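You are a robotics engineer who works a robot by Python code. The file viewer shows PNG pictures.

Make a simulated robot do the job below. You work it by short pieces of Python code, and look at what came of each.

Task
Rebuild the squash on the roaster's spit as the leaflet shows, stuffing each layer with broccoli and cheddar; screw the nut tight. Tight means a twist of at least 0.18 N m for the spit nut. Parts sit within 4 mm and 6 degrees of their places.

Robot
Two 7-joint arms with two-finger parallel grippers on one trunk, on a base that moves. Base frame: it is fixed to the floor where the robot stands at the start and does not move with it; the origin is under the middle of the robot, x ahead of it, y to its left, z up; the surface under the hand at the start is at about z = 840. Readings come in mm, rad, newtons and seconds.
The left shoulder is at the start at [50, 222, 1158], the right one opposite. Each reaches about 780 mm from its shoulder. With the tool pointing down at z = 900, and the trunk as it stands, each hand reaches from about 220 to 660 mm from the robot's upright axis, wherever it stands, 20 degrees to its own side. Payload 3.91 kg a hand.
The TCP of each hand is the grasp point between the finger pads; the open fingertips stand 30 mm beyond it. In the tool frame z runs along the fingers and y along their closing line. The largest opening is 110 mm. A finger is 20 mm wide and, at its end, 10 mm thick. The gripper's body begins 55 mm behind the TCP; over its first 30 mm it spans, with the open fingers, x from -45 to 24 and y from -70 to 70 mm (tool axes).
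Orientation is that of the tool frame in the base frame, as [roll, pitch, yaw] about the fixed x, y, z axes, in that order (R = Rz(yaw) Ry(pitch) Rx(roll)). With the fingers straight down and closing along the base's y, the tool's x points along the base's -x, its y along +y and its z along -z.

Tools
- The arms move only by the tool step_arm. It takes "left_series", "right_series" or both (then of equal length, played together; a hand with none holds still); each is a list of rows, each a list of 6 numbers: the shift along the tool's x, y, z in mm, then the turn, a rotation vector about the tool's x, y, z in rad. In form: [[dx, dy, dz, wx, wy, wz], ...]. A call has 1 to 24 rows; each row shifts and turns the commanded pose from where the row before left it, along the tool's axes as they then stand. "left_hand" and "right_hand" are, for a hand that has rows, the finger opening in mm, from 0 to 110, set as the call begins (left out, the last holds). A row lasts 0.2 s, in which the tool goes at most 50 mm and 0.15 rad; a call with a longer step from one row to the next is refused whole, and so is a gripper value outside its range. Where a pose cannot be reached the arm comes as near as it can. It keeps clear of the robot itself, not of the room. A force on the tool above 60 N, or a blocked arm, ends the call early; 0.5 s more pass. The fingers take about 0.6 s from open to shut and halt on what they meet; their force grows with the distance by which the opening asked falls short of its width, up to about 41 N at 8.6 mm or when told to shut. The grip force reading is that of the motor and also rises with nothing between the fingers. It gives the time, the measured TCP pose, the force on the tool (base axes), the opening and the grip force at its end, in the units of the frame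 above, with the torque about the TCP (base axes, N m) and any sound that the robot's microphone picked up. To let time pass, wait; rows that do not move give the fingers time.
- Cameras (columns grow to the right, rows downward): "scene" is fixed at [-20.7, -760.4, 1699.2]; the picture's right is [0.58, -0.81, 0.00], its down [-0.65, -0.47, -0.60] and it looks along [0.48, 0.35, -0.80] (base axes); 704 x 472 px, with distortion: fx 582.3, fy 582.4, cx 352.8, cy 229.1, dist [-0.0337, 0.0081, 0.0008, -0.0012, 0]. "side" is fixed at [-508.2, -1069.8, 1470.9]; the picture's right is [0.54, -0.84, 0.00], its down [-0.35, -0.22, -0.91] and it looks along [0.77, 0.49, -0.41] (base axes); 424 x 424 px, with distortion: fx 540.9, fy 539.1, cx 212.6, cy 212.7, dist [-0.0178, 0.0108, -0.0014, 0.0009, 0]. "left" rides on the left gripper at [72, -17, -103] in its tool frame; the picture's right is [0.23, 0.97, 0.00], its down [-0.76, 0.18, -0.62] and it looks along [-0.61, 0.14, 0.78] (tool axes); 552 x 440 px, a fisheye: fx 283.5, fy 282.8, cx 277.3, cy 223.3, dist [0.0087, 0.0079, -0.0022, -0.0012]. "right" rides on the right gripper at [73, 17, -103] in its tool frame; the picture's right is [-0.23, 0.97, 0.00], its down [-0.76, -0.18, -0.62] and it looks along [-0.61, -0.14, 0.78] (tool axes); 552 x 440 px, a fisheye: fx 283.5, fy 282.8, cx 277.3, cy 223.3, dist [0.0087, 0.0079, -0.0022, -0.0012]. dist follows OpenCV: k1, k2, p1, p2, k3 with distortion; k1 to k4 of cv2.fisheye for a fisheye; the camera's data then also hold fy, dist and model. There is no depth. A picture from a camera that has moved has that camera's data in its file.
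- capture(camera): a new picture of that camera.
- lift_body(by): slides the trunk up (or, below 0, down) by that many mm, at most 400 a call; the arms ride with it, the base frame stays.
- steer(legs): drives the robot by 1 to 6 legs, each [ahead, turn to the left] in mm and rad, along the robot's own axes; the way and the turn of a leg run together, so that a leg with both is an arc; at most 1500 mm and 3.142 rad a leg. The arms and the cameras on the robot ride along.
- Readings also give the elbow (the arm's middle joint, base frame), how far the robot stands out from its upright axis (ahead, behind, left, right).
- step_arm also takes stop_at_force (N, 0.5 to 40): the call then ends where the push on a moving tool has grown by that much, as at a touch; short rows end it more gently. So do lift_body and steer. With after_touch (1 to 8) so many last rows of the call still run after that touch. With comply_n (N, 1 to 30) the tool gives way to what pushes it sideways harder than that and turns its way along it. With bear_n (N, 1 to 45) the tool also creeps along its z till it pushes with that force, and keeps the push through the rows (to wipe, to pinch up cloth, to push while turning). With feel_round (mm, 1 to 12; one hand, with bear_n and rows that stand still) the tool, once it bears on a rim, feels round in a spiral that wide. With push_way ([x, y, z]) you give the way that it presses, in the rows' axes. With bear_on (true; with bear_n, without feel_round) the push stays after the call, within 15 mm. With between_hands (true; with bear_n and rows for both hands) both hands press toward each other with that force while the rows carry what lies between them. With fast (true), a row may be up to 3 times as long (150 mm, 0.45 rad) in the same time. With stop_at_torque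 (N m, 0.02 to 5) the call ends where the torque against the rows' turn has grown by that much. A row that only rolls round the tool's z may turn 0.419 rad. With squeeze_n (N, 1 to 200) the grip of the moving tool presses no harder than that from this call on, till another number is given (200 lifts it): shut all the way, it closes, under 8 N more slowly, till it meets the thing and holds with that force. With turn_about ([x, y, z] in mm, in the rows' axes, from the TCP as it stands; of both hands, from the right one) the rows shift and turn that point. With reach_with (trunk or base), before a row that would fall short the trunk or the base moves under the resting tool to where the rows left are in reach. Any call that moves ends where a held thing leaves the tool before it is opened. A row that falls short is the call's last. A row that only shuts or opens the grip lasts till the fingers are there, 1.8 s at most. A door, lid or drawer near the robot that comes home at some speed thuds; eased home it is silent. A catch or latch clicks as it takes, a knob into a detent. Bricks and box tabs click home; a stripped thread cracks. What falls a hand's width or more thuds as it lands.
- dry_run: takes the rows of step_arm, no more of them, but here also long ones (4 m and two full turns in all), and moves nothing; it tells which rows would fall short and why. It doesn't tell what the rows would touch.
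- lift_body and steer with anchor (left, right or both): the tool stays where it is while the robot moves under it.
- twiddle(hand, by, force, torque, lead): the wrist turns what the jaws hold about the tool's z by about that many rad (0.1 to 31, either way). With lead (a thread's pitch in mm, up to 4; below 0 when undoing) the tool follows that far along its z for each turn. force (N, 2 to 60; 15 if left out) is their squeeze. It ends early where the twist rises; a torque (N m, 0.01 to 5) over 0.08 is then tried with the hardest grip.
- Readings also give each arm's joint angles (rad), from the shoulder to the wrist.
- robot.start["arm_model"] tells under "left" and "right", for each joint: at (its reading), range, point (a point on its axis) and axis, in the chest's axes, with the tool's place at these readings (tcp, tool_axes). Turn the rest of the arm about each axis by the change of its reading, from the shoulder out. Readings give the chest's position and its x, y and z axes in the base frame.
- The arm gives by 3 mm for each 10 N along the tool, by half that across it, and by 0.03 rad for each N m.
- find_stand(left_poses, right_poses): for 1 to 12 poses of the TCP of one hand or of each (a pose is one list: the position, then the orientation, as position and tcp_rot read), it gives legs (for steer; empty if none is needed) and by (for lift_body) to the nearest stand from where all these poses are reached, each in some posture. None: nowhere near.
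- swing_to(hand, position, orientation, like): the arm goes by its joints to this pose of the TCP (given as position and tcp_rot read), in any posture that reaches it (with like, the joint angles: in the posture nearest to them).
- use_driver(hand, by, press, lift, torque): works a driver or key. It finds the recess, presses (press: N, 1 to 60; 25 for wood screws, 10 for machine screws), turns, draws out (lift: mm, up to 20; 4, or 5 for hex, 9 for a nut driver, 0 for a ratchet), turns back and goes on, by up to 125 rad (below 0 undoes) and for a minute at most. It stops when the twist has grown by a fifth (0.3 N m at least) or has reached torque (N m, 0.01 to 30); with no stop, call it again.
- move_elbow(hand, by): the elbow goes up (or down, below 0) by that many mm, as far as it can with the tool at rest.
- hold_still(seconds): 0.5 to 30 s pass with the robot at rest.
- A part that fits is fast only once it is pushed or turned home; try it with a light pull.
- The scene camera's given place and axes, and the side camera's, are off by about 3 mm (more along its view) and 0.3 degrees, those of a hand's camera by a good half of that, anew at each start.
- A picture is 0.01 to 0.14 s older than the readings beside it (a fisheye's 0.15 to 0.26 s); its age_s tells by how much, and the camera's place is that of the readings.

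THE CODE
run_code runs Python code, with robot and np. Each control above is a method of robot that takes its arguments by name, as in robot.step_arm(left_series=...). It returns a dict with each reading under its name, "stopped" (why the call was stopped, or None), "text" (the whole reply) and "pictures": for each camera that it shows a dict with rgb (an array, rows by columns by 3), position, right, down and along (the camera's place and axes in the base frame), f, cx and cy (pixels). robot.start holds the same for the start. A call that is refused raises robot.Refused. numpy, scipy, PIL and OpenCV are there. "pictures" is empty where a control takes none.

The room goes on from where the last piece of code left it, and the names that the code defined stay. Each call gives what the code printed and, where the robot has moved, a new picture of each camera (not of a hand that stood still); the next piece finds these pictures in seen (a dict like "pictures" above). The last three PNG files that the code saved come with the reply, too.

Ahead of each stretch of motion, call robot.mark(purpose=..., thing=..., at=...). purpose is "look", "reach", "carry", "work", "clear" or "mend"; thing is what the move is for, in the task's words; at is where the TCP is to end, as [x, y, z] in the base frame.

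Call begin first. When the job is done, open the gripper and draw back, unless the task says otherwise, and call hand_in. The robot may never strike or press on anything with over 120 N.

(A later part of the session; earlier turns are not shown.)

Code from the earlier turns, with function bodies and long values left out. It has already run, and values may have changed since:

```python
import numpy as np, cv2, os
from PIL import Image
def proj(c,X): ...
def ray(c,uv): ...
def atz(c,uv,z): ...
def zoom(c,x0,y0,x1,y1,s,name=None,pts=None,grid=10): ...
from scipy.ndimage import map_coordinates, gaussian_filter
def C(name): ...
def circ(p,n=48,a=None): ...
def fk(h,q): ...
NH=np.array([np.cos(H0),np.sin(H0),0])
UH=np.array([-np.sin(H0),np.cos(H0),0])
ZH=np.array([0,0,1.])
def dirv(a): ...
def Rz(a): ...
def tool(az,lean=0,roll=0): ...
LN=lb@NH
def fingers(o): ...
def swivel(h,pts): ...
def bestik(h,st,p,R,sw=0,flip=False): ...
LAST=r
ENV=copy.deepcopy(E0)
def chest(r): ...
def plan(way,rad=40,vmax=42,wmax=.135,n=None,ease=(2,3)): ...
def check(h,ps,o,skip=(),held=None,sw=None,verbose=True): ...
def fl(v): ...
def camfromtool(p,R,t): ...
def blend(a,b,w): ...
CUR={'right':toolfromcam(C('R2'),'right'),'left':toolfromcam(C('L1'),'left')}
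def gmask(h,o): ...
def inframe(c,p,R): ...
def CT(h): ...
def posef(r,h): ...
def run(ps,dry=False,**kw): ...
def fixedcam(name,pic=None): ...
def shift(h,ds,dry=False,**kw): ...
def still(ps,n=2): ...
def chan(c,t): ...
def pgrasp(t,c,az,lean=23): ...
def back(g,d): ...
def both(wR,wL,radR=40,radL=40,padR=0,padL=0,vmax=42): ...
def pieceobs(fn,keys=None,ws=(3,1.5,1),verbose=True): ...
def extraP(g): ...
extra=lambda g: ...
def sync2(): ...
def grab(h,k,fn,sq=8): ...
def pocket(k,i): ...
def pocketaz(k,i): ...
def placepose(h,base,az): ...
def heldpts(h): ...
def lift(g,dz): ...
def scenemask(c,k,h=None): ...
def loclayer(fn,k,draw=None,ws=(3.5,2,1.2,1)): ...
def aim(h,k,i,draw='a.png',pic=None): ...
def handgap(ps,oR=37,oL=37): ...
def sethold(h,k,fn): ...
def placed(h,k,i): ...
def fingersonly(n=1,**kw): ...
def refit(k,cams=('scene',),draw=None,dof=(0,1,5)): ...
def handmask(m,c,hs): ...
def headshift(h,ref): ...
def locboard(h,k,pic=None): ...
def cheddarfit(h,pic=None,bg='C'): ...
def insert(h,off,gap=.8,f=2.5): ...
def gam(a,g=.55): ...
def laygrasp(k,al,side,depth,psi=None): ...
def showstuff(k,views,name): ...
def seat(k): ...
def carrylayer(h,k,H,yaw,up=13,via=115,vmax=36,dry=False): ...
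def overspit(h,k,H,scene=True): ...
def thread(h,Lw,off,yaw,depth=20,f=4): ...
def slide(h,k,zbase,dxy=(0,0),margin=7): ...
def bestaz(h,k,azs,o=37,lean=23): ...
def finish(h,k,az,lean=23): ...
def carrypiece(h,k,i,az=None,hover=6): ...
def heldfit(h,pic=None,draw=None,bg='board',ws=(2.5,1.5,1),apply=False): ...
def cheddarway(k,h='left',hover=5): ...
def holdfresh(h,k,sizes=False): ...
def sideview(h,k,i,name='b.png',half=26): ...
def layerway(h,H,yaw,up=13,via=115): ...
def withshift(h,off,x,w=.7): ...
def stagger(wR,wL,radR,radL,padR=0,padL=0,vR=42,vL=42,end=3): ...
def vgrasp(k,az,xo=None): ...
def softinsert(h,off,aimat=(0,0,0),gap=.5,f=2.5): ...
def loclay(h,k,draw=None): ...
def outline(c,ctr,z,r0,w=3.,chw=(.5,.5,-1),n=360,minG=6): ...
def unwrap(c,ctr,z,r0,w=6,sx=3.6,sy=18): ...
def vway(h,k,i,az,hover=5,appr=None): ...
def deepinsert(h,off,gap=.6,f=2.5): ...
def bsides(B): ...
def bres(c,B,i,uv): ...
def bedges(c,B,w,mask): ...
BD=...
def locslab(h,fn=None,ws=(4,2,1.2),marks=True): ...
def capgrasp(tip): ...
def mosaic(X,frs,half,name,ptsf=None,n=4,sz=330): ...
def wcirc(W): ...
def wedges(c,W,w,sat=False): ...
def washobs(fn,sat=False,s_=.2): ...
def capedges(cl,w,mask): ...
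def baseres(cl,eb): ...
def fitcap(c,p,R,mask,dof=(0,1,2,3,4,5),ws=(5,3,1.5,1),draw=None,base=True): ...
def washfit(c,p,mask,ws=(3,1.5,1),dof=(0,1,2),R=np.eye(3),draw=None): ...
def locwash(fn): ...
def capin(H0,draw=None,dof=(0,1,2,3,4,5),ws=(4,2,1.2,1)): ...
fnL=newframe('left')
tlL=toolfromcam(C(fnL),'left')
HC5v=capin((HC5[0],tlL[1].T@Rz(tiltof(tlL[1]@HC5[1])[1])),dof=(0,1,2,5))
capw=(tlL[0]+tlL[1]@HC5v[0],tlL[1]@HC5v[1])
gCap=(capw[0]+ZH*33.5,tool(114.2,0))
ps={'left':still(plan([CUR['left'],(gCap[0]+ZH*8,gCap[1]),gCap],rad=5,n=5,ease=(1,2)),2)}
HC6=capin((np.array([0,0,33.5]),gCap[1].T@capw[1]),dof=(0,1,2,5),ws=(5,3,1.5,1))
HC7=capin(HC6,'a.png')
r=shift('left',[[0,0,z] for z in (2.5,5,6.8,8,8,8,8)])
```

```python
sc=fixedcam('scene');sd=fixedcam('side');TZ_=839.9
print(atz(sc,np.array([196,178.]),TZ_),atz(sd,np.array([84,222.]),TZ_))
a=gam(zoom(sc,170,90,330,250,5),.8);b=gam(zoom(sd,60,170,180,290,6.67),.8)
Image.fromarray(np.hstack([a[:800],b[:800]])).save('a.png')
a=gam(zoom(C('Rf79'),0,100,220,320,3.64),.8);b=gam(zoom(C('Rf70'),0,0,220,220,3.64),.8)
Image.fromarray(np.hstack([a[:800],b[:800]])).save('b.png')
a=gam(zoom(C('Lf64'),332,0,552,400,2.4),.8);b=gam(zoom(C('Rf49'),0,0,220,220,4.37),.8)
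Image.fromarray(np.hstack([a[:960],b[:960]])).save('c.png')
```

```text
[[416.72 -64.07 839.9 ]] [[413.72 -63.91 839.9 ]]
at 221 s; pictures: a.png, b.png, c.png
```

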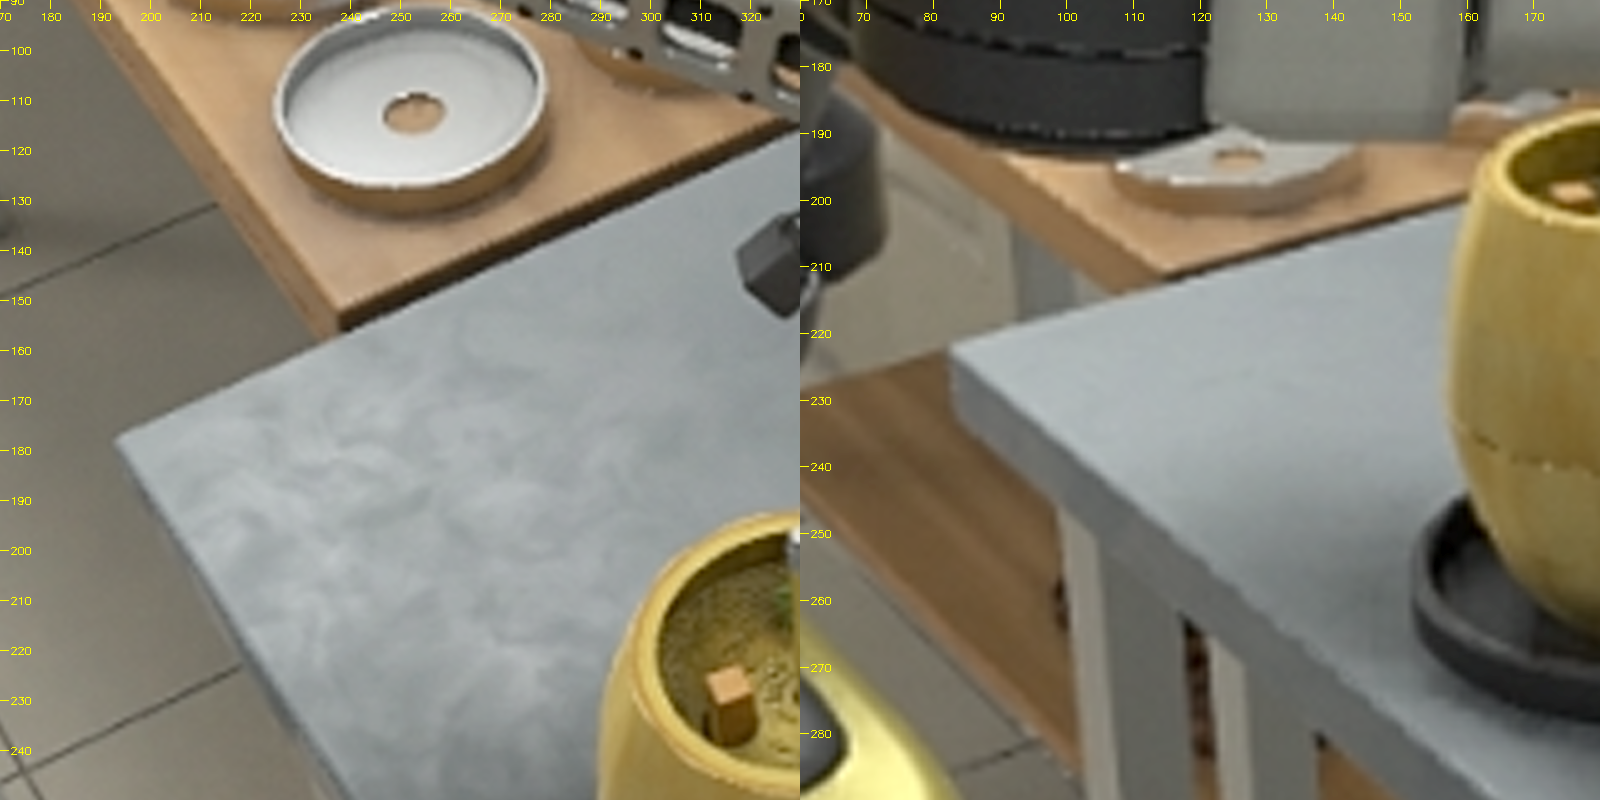

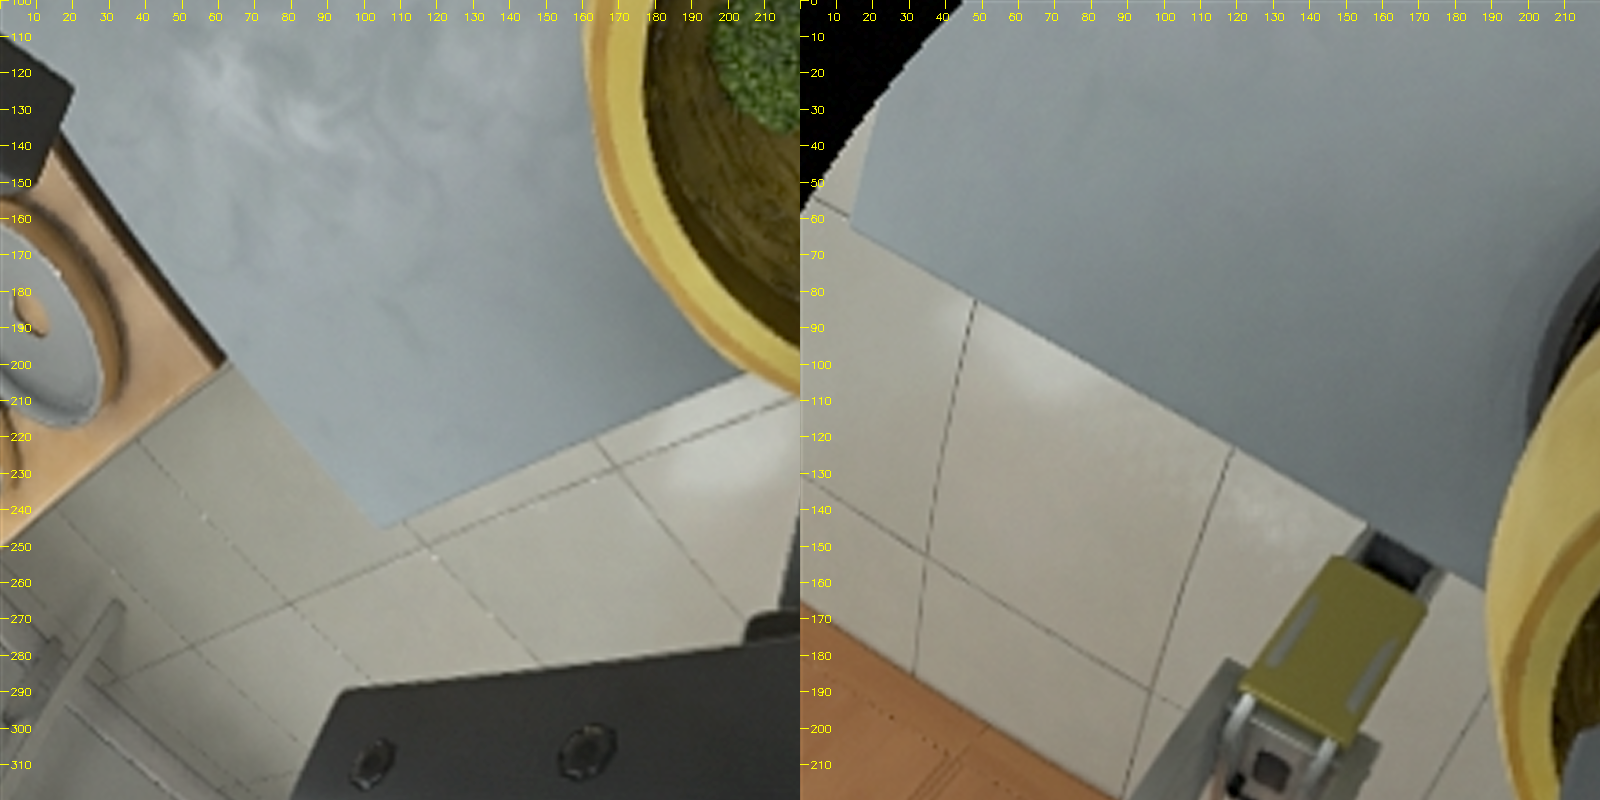

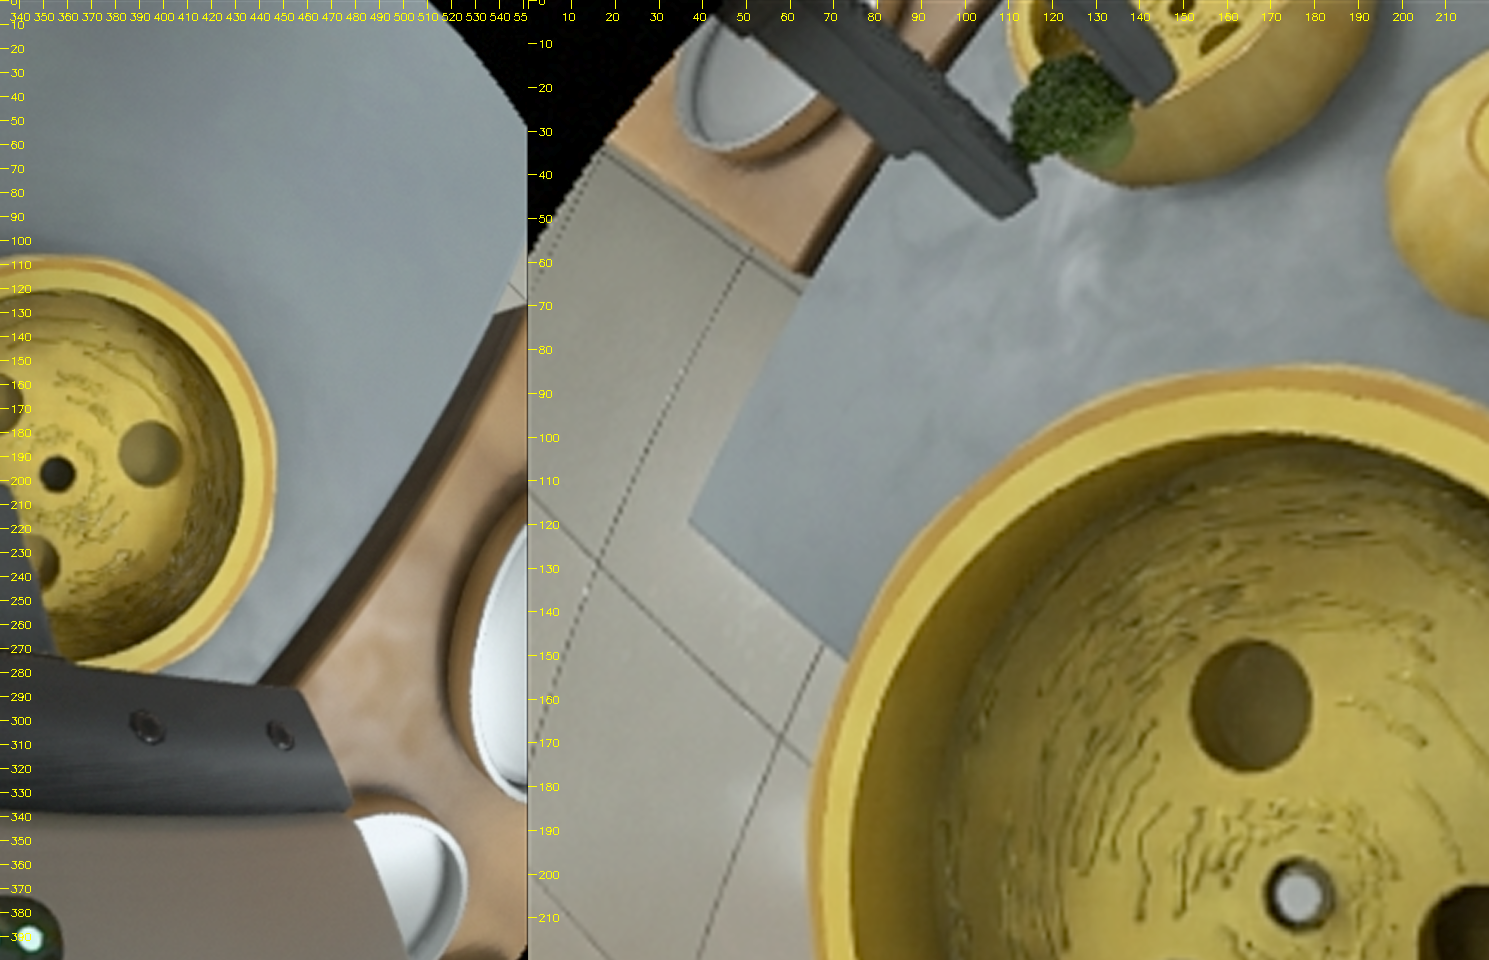

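```python
obs=[(sc,(192.8,178.2)),(sd,(82.3,221.8)),(C('Rf79'),(105,245.3)),(C('Rf70'),(13.6,63)),(C('Rf49'),(36.5,119.2))]
for c,u in obs: print(atz(c,np.array(u,float),TZ_)[0])
KN=np.mean([atz(c,np.array(u,float),TZ_)[0] for c,u in obs],0);print('corner',KN,KN@NH,KN@UH)
def tri2(ob):
    A=np.zeros((3,3));b=np.zeros(3)
    for c,u in ob:
        d=ray(c,np.array(u,float))[0];d/=np.linalg.norm(d);M=np.eye(3)-np.outer(d,d);A+=M;b+=M@c['position']
    return np.linalg.solve(A,b)
WK=tri2([(sc,(237.5,152.5)),(sd,(115,211)),(C('Rf79'),(60,202)),(C('Rf49'),(61,63))]);print('wood corner',WK,(WK-KN)@NH,(WK-KN)@UH)
# edge directions
for c,us in ((C('Rf79'),[(205,202),(62,198)]),(sc,[(238,248),(330,116)])):
    for u in us:
        d=atz(c,np.array(u,float),TZ_)[0]-KN;print(np.degrees(np.arctan2(d[1],d[0])).round(1),np.linalg.norm(d).round())
DG=dirv(114.2);tgt=KN-DG*34
ch=chest(LAST)
for p in (tgt+ZH*25,tgt-DG*40+ZH*32,tgt+ZH*100,tgt+ZH*200):
    q_,e,mg,j,pts=bestik('left',ch,p,tool(114.2,0),sw=swivel('left',fk('left',np.array(LAST['left_joint angles']))[2]));print(p,round(e,1),round(mg,2),j,q_.round(2))
c=C(fnL);print('leaflet base n',[(atz(c,np.array(u,float),TZ_)[0]@NH).round(1) for u in ((310,266),(440,208),(540,152))],LN,capw[0]@NH)
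```

```text
[412.69 -59.28 839.9 ]
[412.16 -59.09 839.9 ]
[414.67 -61.55 839.9 ]
[413.77 -58.71 839.9 ]
[414.75 -60.4  839.9 ]
corner [413.61 -59.81 839.9 ] 407.8880645378113 90.96553667029895
wood corner [515.45 -84.18 838.74] 103.86613384733776 13.379362669019535
-110.5 207.0
-19.6 107.0
-111.6 199.0
-20.8 318.0
[427.54 -90.82 864.9 ] 0.0 0.26 4 [-0.31  1.23 -0.2   2.25  0.98 -1.4  -0.07]
[ 443.94 -127.3   871.9 ] 0.0 0.3 4 [ 0.22  1.25 -0.71  2.21  1.03 -1.41  0.06]
[427.54 -90.82 939.9 ] 0.0 0.13 4 [-0.45  1.33  0.15  2.39  1.2  -1.52 -0.03]
[ 427.54  -90.82 1039.9 ] 0.0 0.07 4 [ 2.2   1.67 -2.13  2.45  1.59 -1.66  0.01]
leaflet base n [np.float64(770.2), np.float64(770.0), np.float64(765.6)] 757.8735399151885 675.5064790566961
at 221 s; pictures: none, as the robot has not moved
```

```python
R0=tool(114.2,0);cap0=np.array([*capw[0][:2],TZ_]);zT=870.0
ENV['cap']=('cap',cap0)
CUR['left']=(np.array([*(cap0+DG*3.0)[:2],869.0]),R0);c0=CUR['left']
at_=lambda back_,h:(np.array([*(cap0-DG*back_)[:2],zT+h]),R0)
p1=[c0,at_(-3,3),at_(0,11),at_(7,18),at_(15,21)]
p2=plan([p1[-1],at_(36,19),at_(45,11),at_(45,3)],rad=[8,5],vmax=14,ease=(0,2));p2=still(p2,3)
check('left',p1[1:],110,skip=('table',));check('left',p2,84,skip=('table',))
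bd=lambda P:np.max([(P-[BD[0],BD[1],0])@n-a for n,t,a,b in bsides(BD)],0).min()
print('board clearance',bd(fingers(84)@R0.T+p2[-1][0]))
if run({'left':p1+p2},dry=True):
    robot.mark(purpose='mend',thing='squash top, to be pushed to the table corner where its base can be gripped',at=fl(p2[-1][0]))
    r=run({'left':p1},left_hand=110,squeeze_n=200);CUR['left']=p1[-1]
    r=run({'left':p2},left_hand=84);CUR['left']=p2[-1]
    HC9=capin((np.array([45,0,33.]),R0.T@Rz(3.2)),'a.png',dof=(0,1,2,5),ws=(7,4,2,1.2,1))
```

```text
left 4 rows; joint margin (0.62, 6, 3) [('f:cap', (2.8, 0)), ('f:leaflet', (24.0, 3)), ('f:roaster', (39.1, 0)), ('b:cap', (54.7, 0)), ('f:L3', (55.6, 0)), ('f:L2', (56.9, 0))]
left 7 rows; joint margin (0.62, 6, 0) [('f:cap', (2.5, 3)), ('f:leaflet', (4.7, 3)), ('b:leaflet', (32.2, 3)), ('b:cap', (54.7, 3)), ('f:roaster', (62.6, 0)), ('a:leaflet', (100.8, 3))]
board clearance 7.244352584408162
t=223.0 stopped=None
 left p=[ 585.8 -389.6  891. ] open=109.9 grip=0.1 F=[0.9, 0.6, 0.1] M=[-0.04, 0.02, 0.0] q=[ 1.26  0.37 -1.54  1.23  1.33 -1.41  0.09] elbz=1133
 left joints allow a turn about the tool's z of: [2.967, -2.967]
  left read-target [0.51 1.11 0.03] [ 7.  9. -2.]
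t=224.5 stopped=None
 left p=[ 598.4 -417.7  872. ] open=84.1 grip=0.1 F=[-0.9, 0.8, 0.0] M=[0.01, 0.03, 0.0] q=[ 1.24  0.24 -1.53  1.01  1.32 -1.38  0.01] elbz=1124
 left_mean force: [-0.01, -0.22, -0.06]
 right_mean force: [0.01, 0.13, 0.6]
 left joints allow a turn about the tool's z of: [2.967, -2.967]
  left read-target [ 0.81  0.38 -0.97] [ 5.  8. -2.]
cap fit [(32, np.float64(-0.5)), (64, np.float64(-0.1)), (64, np.float64(-0.1))] 75 -0.24 med 0.2
cap in tool [44.58  0.04 33.1 ] moved [-0.42  0.04  0.1 ] [0.   0.   0.34]
at 225 s; pictures: scene, left, side, a.png
```

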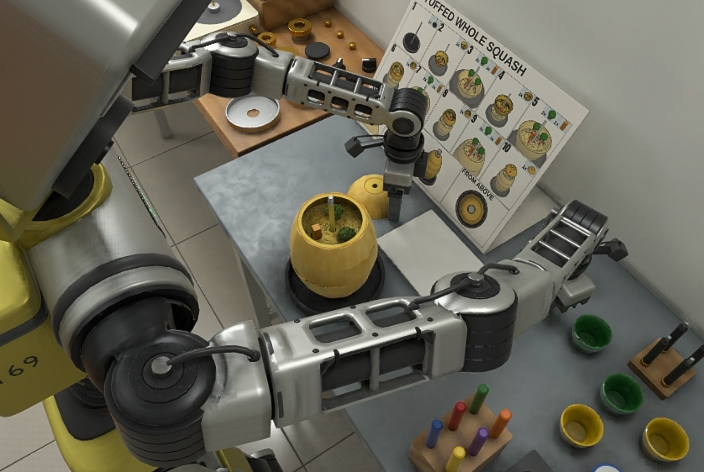

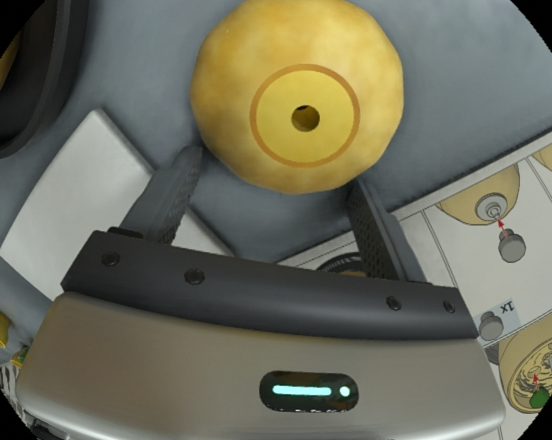

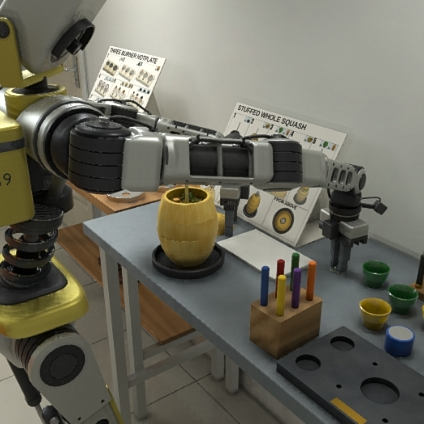

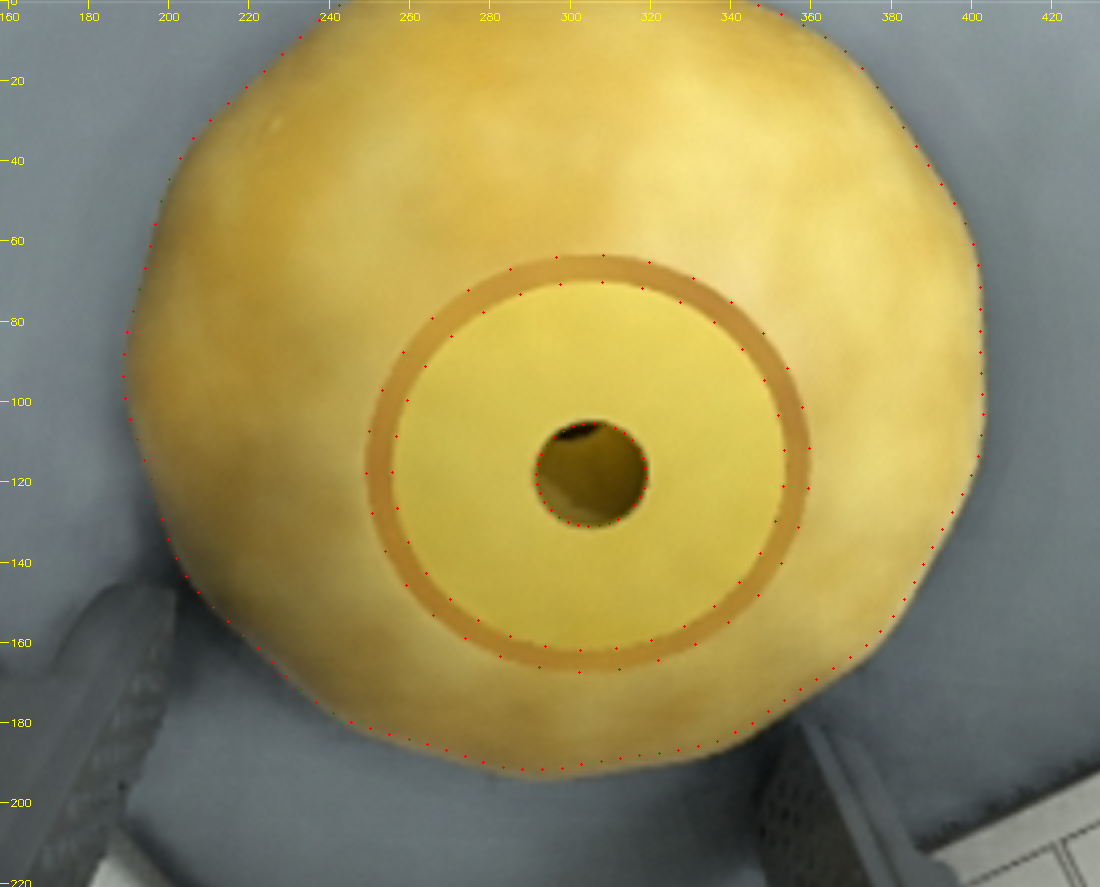

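```python
c=dict(CT('left'),rgb=robot.capture(camera='left')['pictures']['left']['rgb']);cl=inframe(c,*HC9)
Image.fromarray(gam(zoom(c,285,98,325,138,22,pts=np.vstack([proj(cl,circ([0,0,z,5.2],48)) for z in (0,)])),.6)).save('a.png')
print([proj(cl,np.array([*(-cl['position'][:2]/np.linalg.norm(cl['position'][:2])*5.2),z]))[0].round(1) for z in (0,5,10)])
```

```text
[array([302., 108.]), array([302.9, 110.7]), array([303.8, 113.6])]
at 225 s; pictures: a.png
```

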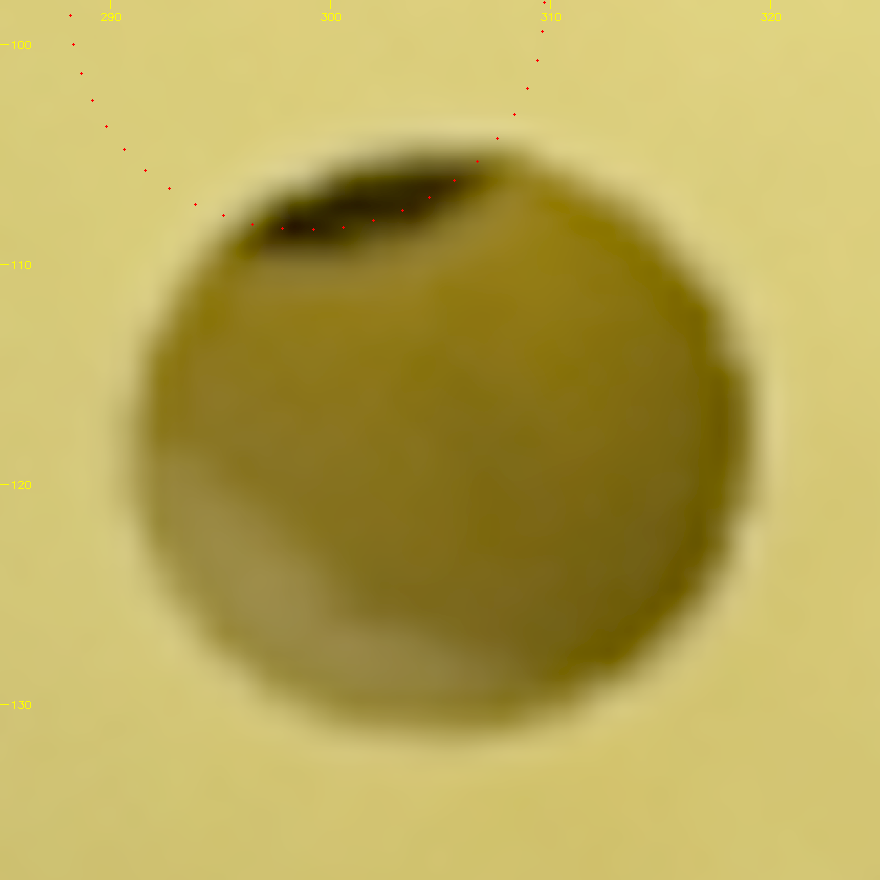

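```python
c0=CUR['left'];endp=np.array([*(KN-DG*(82+39))[:2],zT+4]);ENV.pop('cap')
pL=[(c0[0]+DG*3+ZH*.5,R0),(c0[0]+DG*8+ZH*1,R0)];pL+=plan([pL[-1],(c0[0]+DG*40+ZH*1,R0),(endp-DG*40,R0),(endp,R0)],rad=30,vmax=24,ease=(2,4));pL=still(pL,3);print(len(pL))
check('left',pL,84,skip=('table',),held=circ([39,0,30,54],24))
if run({'left':pL},dry=True):
    robot.mark(purpose='work',thing='squash top, pushed to the table corner',at=fl(endp+DG*48))
    r=run({'left':pL})
    HC10=capin((np.array([39,0,34.]),R0.T@Rz(3.2)),'a.png',dof=(0,1,2,5),ws=(7,4,2,1.2,1))
```

```text
20
left 20 rows; joint margin (0.38, 4, 19) [('f:leaflet', (6.8, 0)), ('h:leaflet', (23.5, 0)), ('b:leaflet', (34.3, 0)), ('f:roaster', (44.6, 6)), ('h:roaster', (52.4, 4)), ('b:L3', (56.7, 7))]
t=228.6 stopped=None
 left p=[ 465.  -169.2  876.6] open=84.4 grip=1.1 F=[1.3, -1.5, 4.0] M=[-0.02, -0.07, -0.05] q=[ 1.14  1.19 -1.65  2.14  1.17 -1.27  0.23] elbz=1163
 left_mean force: [1.37, -1.62, 3.54]
 right_mean force: [-0.55, -0.03, 0.76]
 left joints allow a turn about the tool's z of: [3.316, -2.793]
  left read-target [1.99 0.87 2.63] [ 7.  9. -2.]
cap fit [(32, np.float64(-0.39)), (64, np.float64(-0.09)), (64, np.float64(-0.1))] 110 -0.15 med 0.19
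cap in tool [34.45  0.06 38.41] moved [-4.55  0.06  4.41] [0.   0.   0.66]
at 229 s; pictures: scene, left, side, a.png
```

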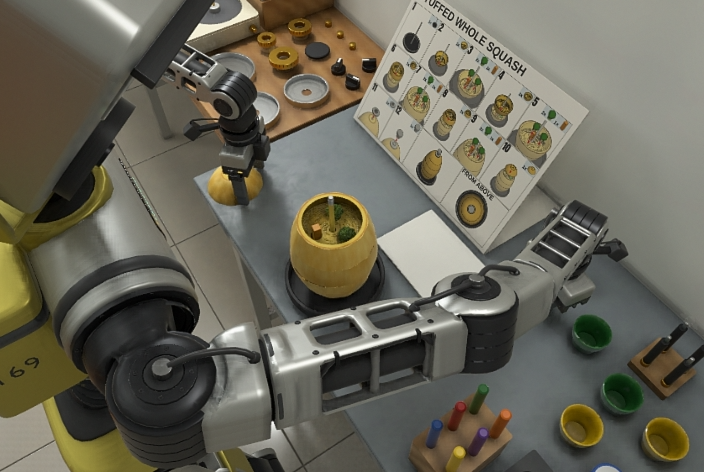

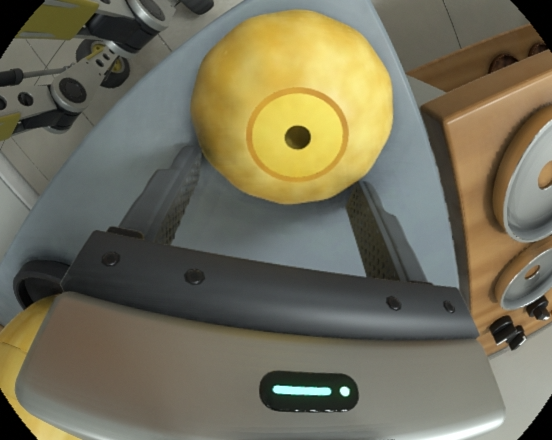

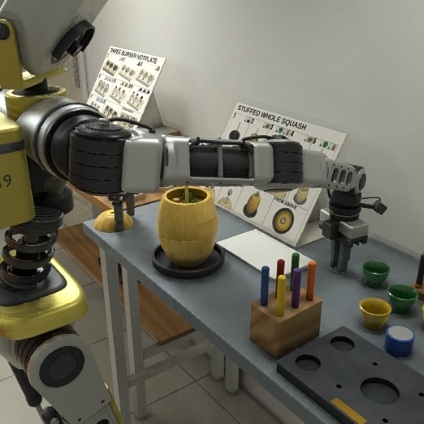

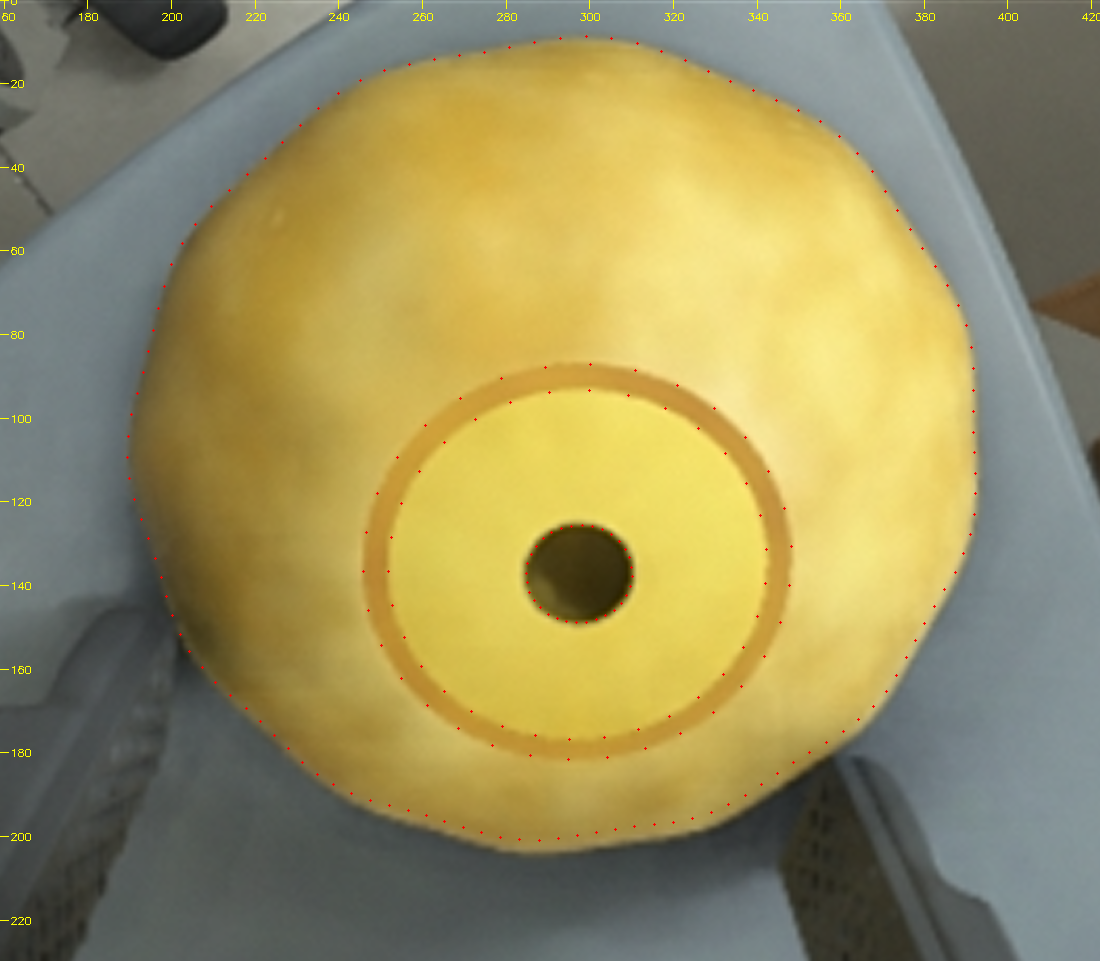

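```python
def tableedges(H,draw=None,pic=None):
    """table corner in the tool's frame, from its two edges; H: cap pose in the tool"""
    c=dict(CT('left'),rgb=(robot.capture(camera='left')['pictures']['left'] if pic is None else pic)['rgb']);p,R=posef(LAST,'left');R=blend((p,R0),(p,R),.5)[1]
    cw=camfromtool(p,R,CT('left'));cw['rgb']=c['rgb'];cp=p+R@H[0];zt=cp[2];K=np.array([*KN[:2],zt]);im=gaussian_filter(c['rgb'].astype(float),(.7,.7,0));g=im[...,2]-im[...,0];out=[];pts=[]
    gm=gmask('left',LAST['left_opening']+4)
    for t,n in ((-UH,-NH),(NH,UH)):
        ds=[]
        for s_ in np.arange(6,190 if t[1]<-.5 else 98,3):
            o=np.arange(-7,7.01,.1);X=K+t*s_+o[:,None]*n;uv=proj(cw,X)
            if uv.min()<3 or uv[:,0].max()>548 or uv[:,1].max()>436 or gm[uv[:,1].astype(int),uv[:,0].astype(int)].any(): continue
            v=map_coordinates(g,[uv[:,1],uv[:,0]],order=1);d=v[:-14]-v[14:];j=d.argmax()
            if v.min()<-40 or v[:20].mean()<4: continue
            if 0<j<len(d)-1 and d[j]>6: ds.append((s_,o[j+7]));pts.append(uv[j+7])
        ds=np.array(ds);print('edge',len(ds),np.percentile(ds[:,1],[20,50,80]).round(1) if len(ds) else None);out.append(np.median(ds[:,1]) if len(ds) else np.nan)
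    Kc=K-NH*out[0]+UH*out[1];rel=Kc-cp;print('cap centre inside the front edge',round(-rel@NH,1),'inside the left edge',round(rel@UH,1),'along/across diagonal',(rel@DG).round(1),(rel@dirv(24.2)).round(1))
    if draw: zoom(cw,60,0,500,300,2.6,draw,pts=np.array(pts))
    return Kc,cp
Kc,cp=tableedges(HC10,'a.png');print(Kc,cp)
```

```text
edge 43 [-0.5 -0.3 -0.2]
edge 14 [2.6 2.7 2.8]
cap centre inside the front edge 62.3 inside the left edge 62.3 along/across diagonal 88.1 -0.0
[414.85 -57.39 838.4 ] [ 450.99 -137.71  838.4 ]
at 229 s; pictures: a.png
```

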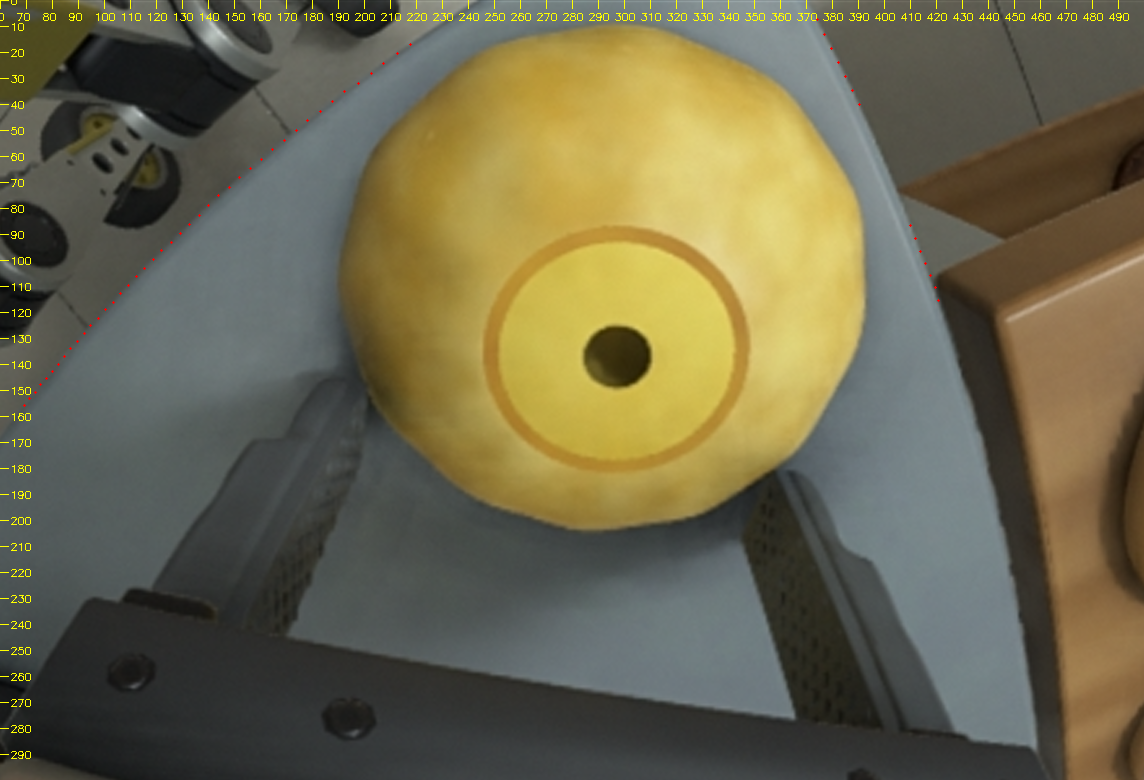

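```python
c0=(CUR['left'][0],R0);CUR['left']=c0
pL=still(plan([c0,(c0[0]+DG*53,R0)],vmax=11,ease=(2,3)),3);check('left',pL,84,skip=('table',))
if run({'left':pL},dry=True):
    r=run({'left':pL})
    HC11=capin(HC10,dof=(0,1,2,3,4,5),ws=(5,3,2,1.2,1));Kc,cp=tableedges(HC11,'a.png')
```

```text
left 11 rows; joint margin (0.28, 4, 7) [('a:table', (176.7, 0)), ('f:leaflet', (216.7, 0)), ('b:leaflet', (221.9, 0)), ('a:leaflet', (289.6, 0))]
t=230.9 stopped=None
 left p=[ 441.6 -119.4  877.6] open=84.3 grip=1.2 F=[0.9, -1.2, 3.0] M=[-0.01, -0.04, 0.0] q=[ 1.09  1.38 -1.66  2.23  1.14 -1.2   0.15] elbz=1182
 left_mean force: [0.53, -1.56, 3.59]
 right_mean force: [0.1, -0.21, 0.63]
 left joints allow a turn about the tool's z of: [3.142, -2.793]
  left read-target [-1.67  1.46  1.  ] [ 6. 10. -2.]
cap fit [(32, np.float64(-0.31)), (64, np.float64(0.09)), (64, np.float64(-0.0))] 110 0.02 med 0.13
cap in tool [34.52  0.09 38.28] moved [ 0.07  0.04 -0.12] [-0.34 -0.21  0.4 ]
edge 0 None
edge 0 None
cap centre inside the front edge nan inside the left edge nan along/across diagonal nan nan
at 231 s; pictures: scene, left, side, a.png
```

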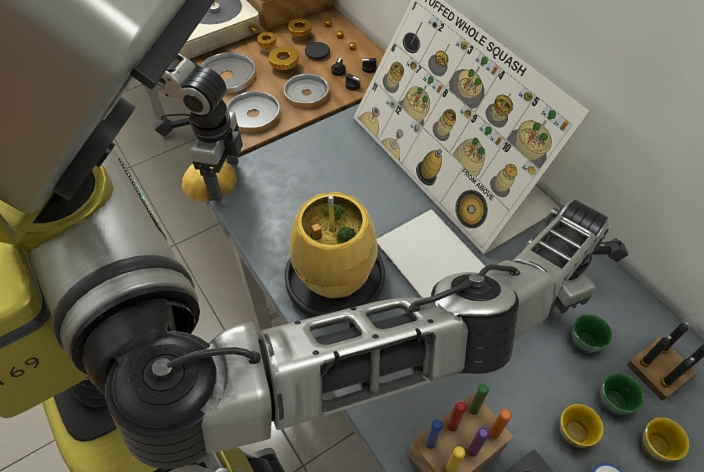

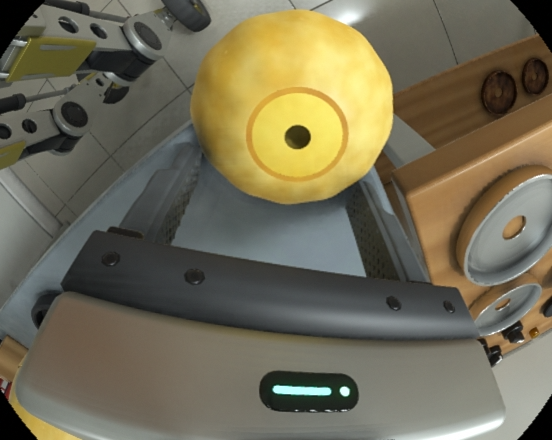

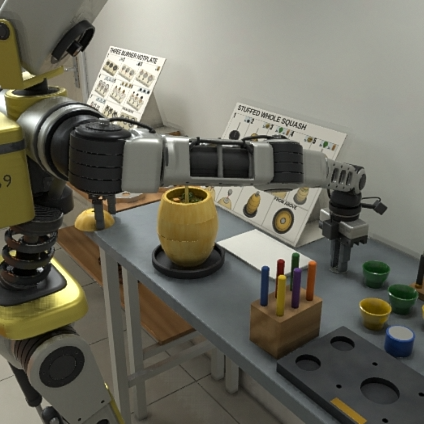

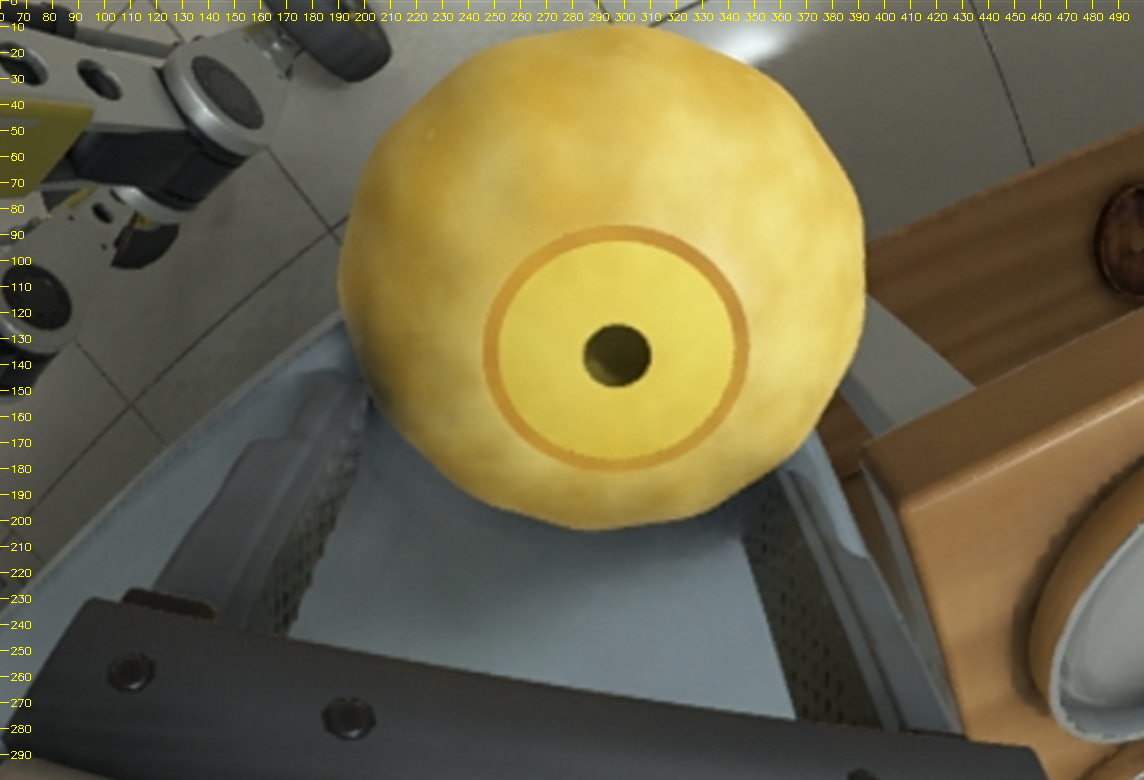

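```python
c0=(CUR['left'][0],R0);CUR['left']=c0
pL=[(c0[0]+ZH*1.5,R0),(c0[0]+ZH*3.5,R0)];pL+=plan([pL[-1],(c0[0]+DG*18+ZH*6,R0),(c0[0]+DG*33.5+ZH*3,R0)],rad=10,vmax=11,ease=(1,2));pL=still(pL,3)
if run({'left':pL},dry=True):
    robot.mark(purpose='reach',thing='squash top',at=fl(c0[0]+DG*33.5-ZH*12))
    r=run({'left':pL},left_hand=110)
    HC12=capin((np.array([0,0,39.5]),HC11[1]),'b.png',ws=(6,4,2,1.2,1));Kc,cp=tableedges(HC12,'a.png')
```

```text
t=233.0 stopped=None
 left p=[430.8 -89.7 881.2] open=110.3 grip=0.1 F=[-0.5, -0.7, 0.3] M=[0.0, 0.02, 0.0] q=[ 1.07  1.5  -1.67  2.28  1.14 -1.16  0.08] elbz=1196
 left_mean force: [-0.01, 0.01, -0.2]
 right_mean force: [-0.22, 0.28, 0.41]
 left joints allow a turn about the tool's z of: [2.967, -2.793]
  left read-target [1.93 0.02 1.2 ] [ 6. 10. -2.]
cap fit [(32, np.float64(-0.2)), (64, np.float64(0.01)), (64, np.float64(0.0))] 110 -0.0 med 0.17
cap in tool [ 2.57 -0.08 40.89] moved [ 2.57 -0.08  1.39] [-0.06  0.19 -0.42]
edge 0 None
edge 2 [5.  5.  5.1]
cap centre inside the front edge nan inside the left edge nan along/across diagonal nan nan
at 233 s; pictures: scene, left, side, b.png, a.png
```

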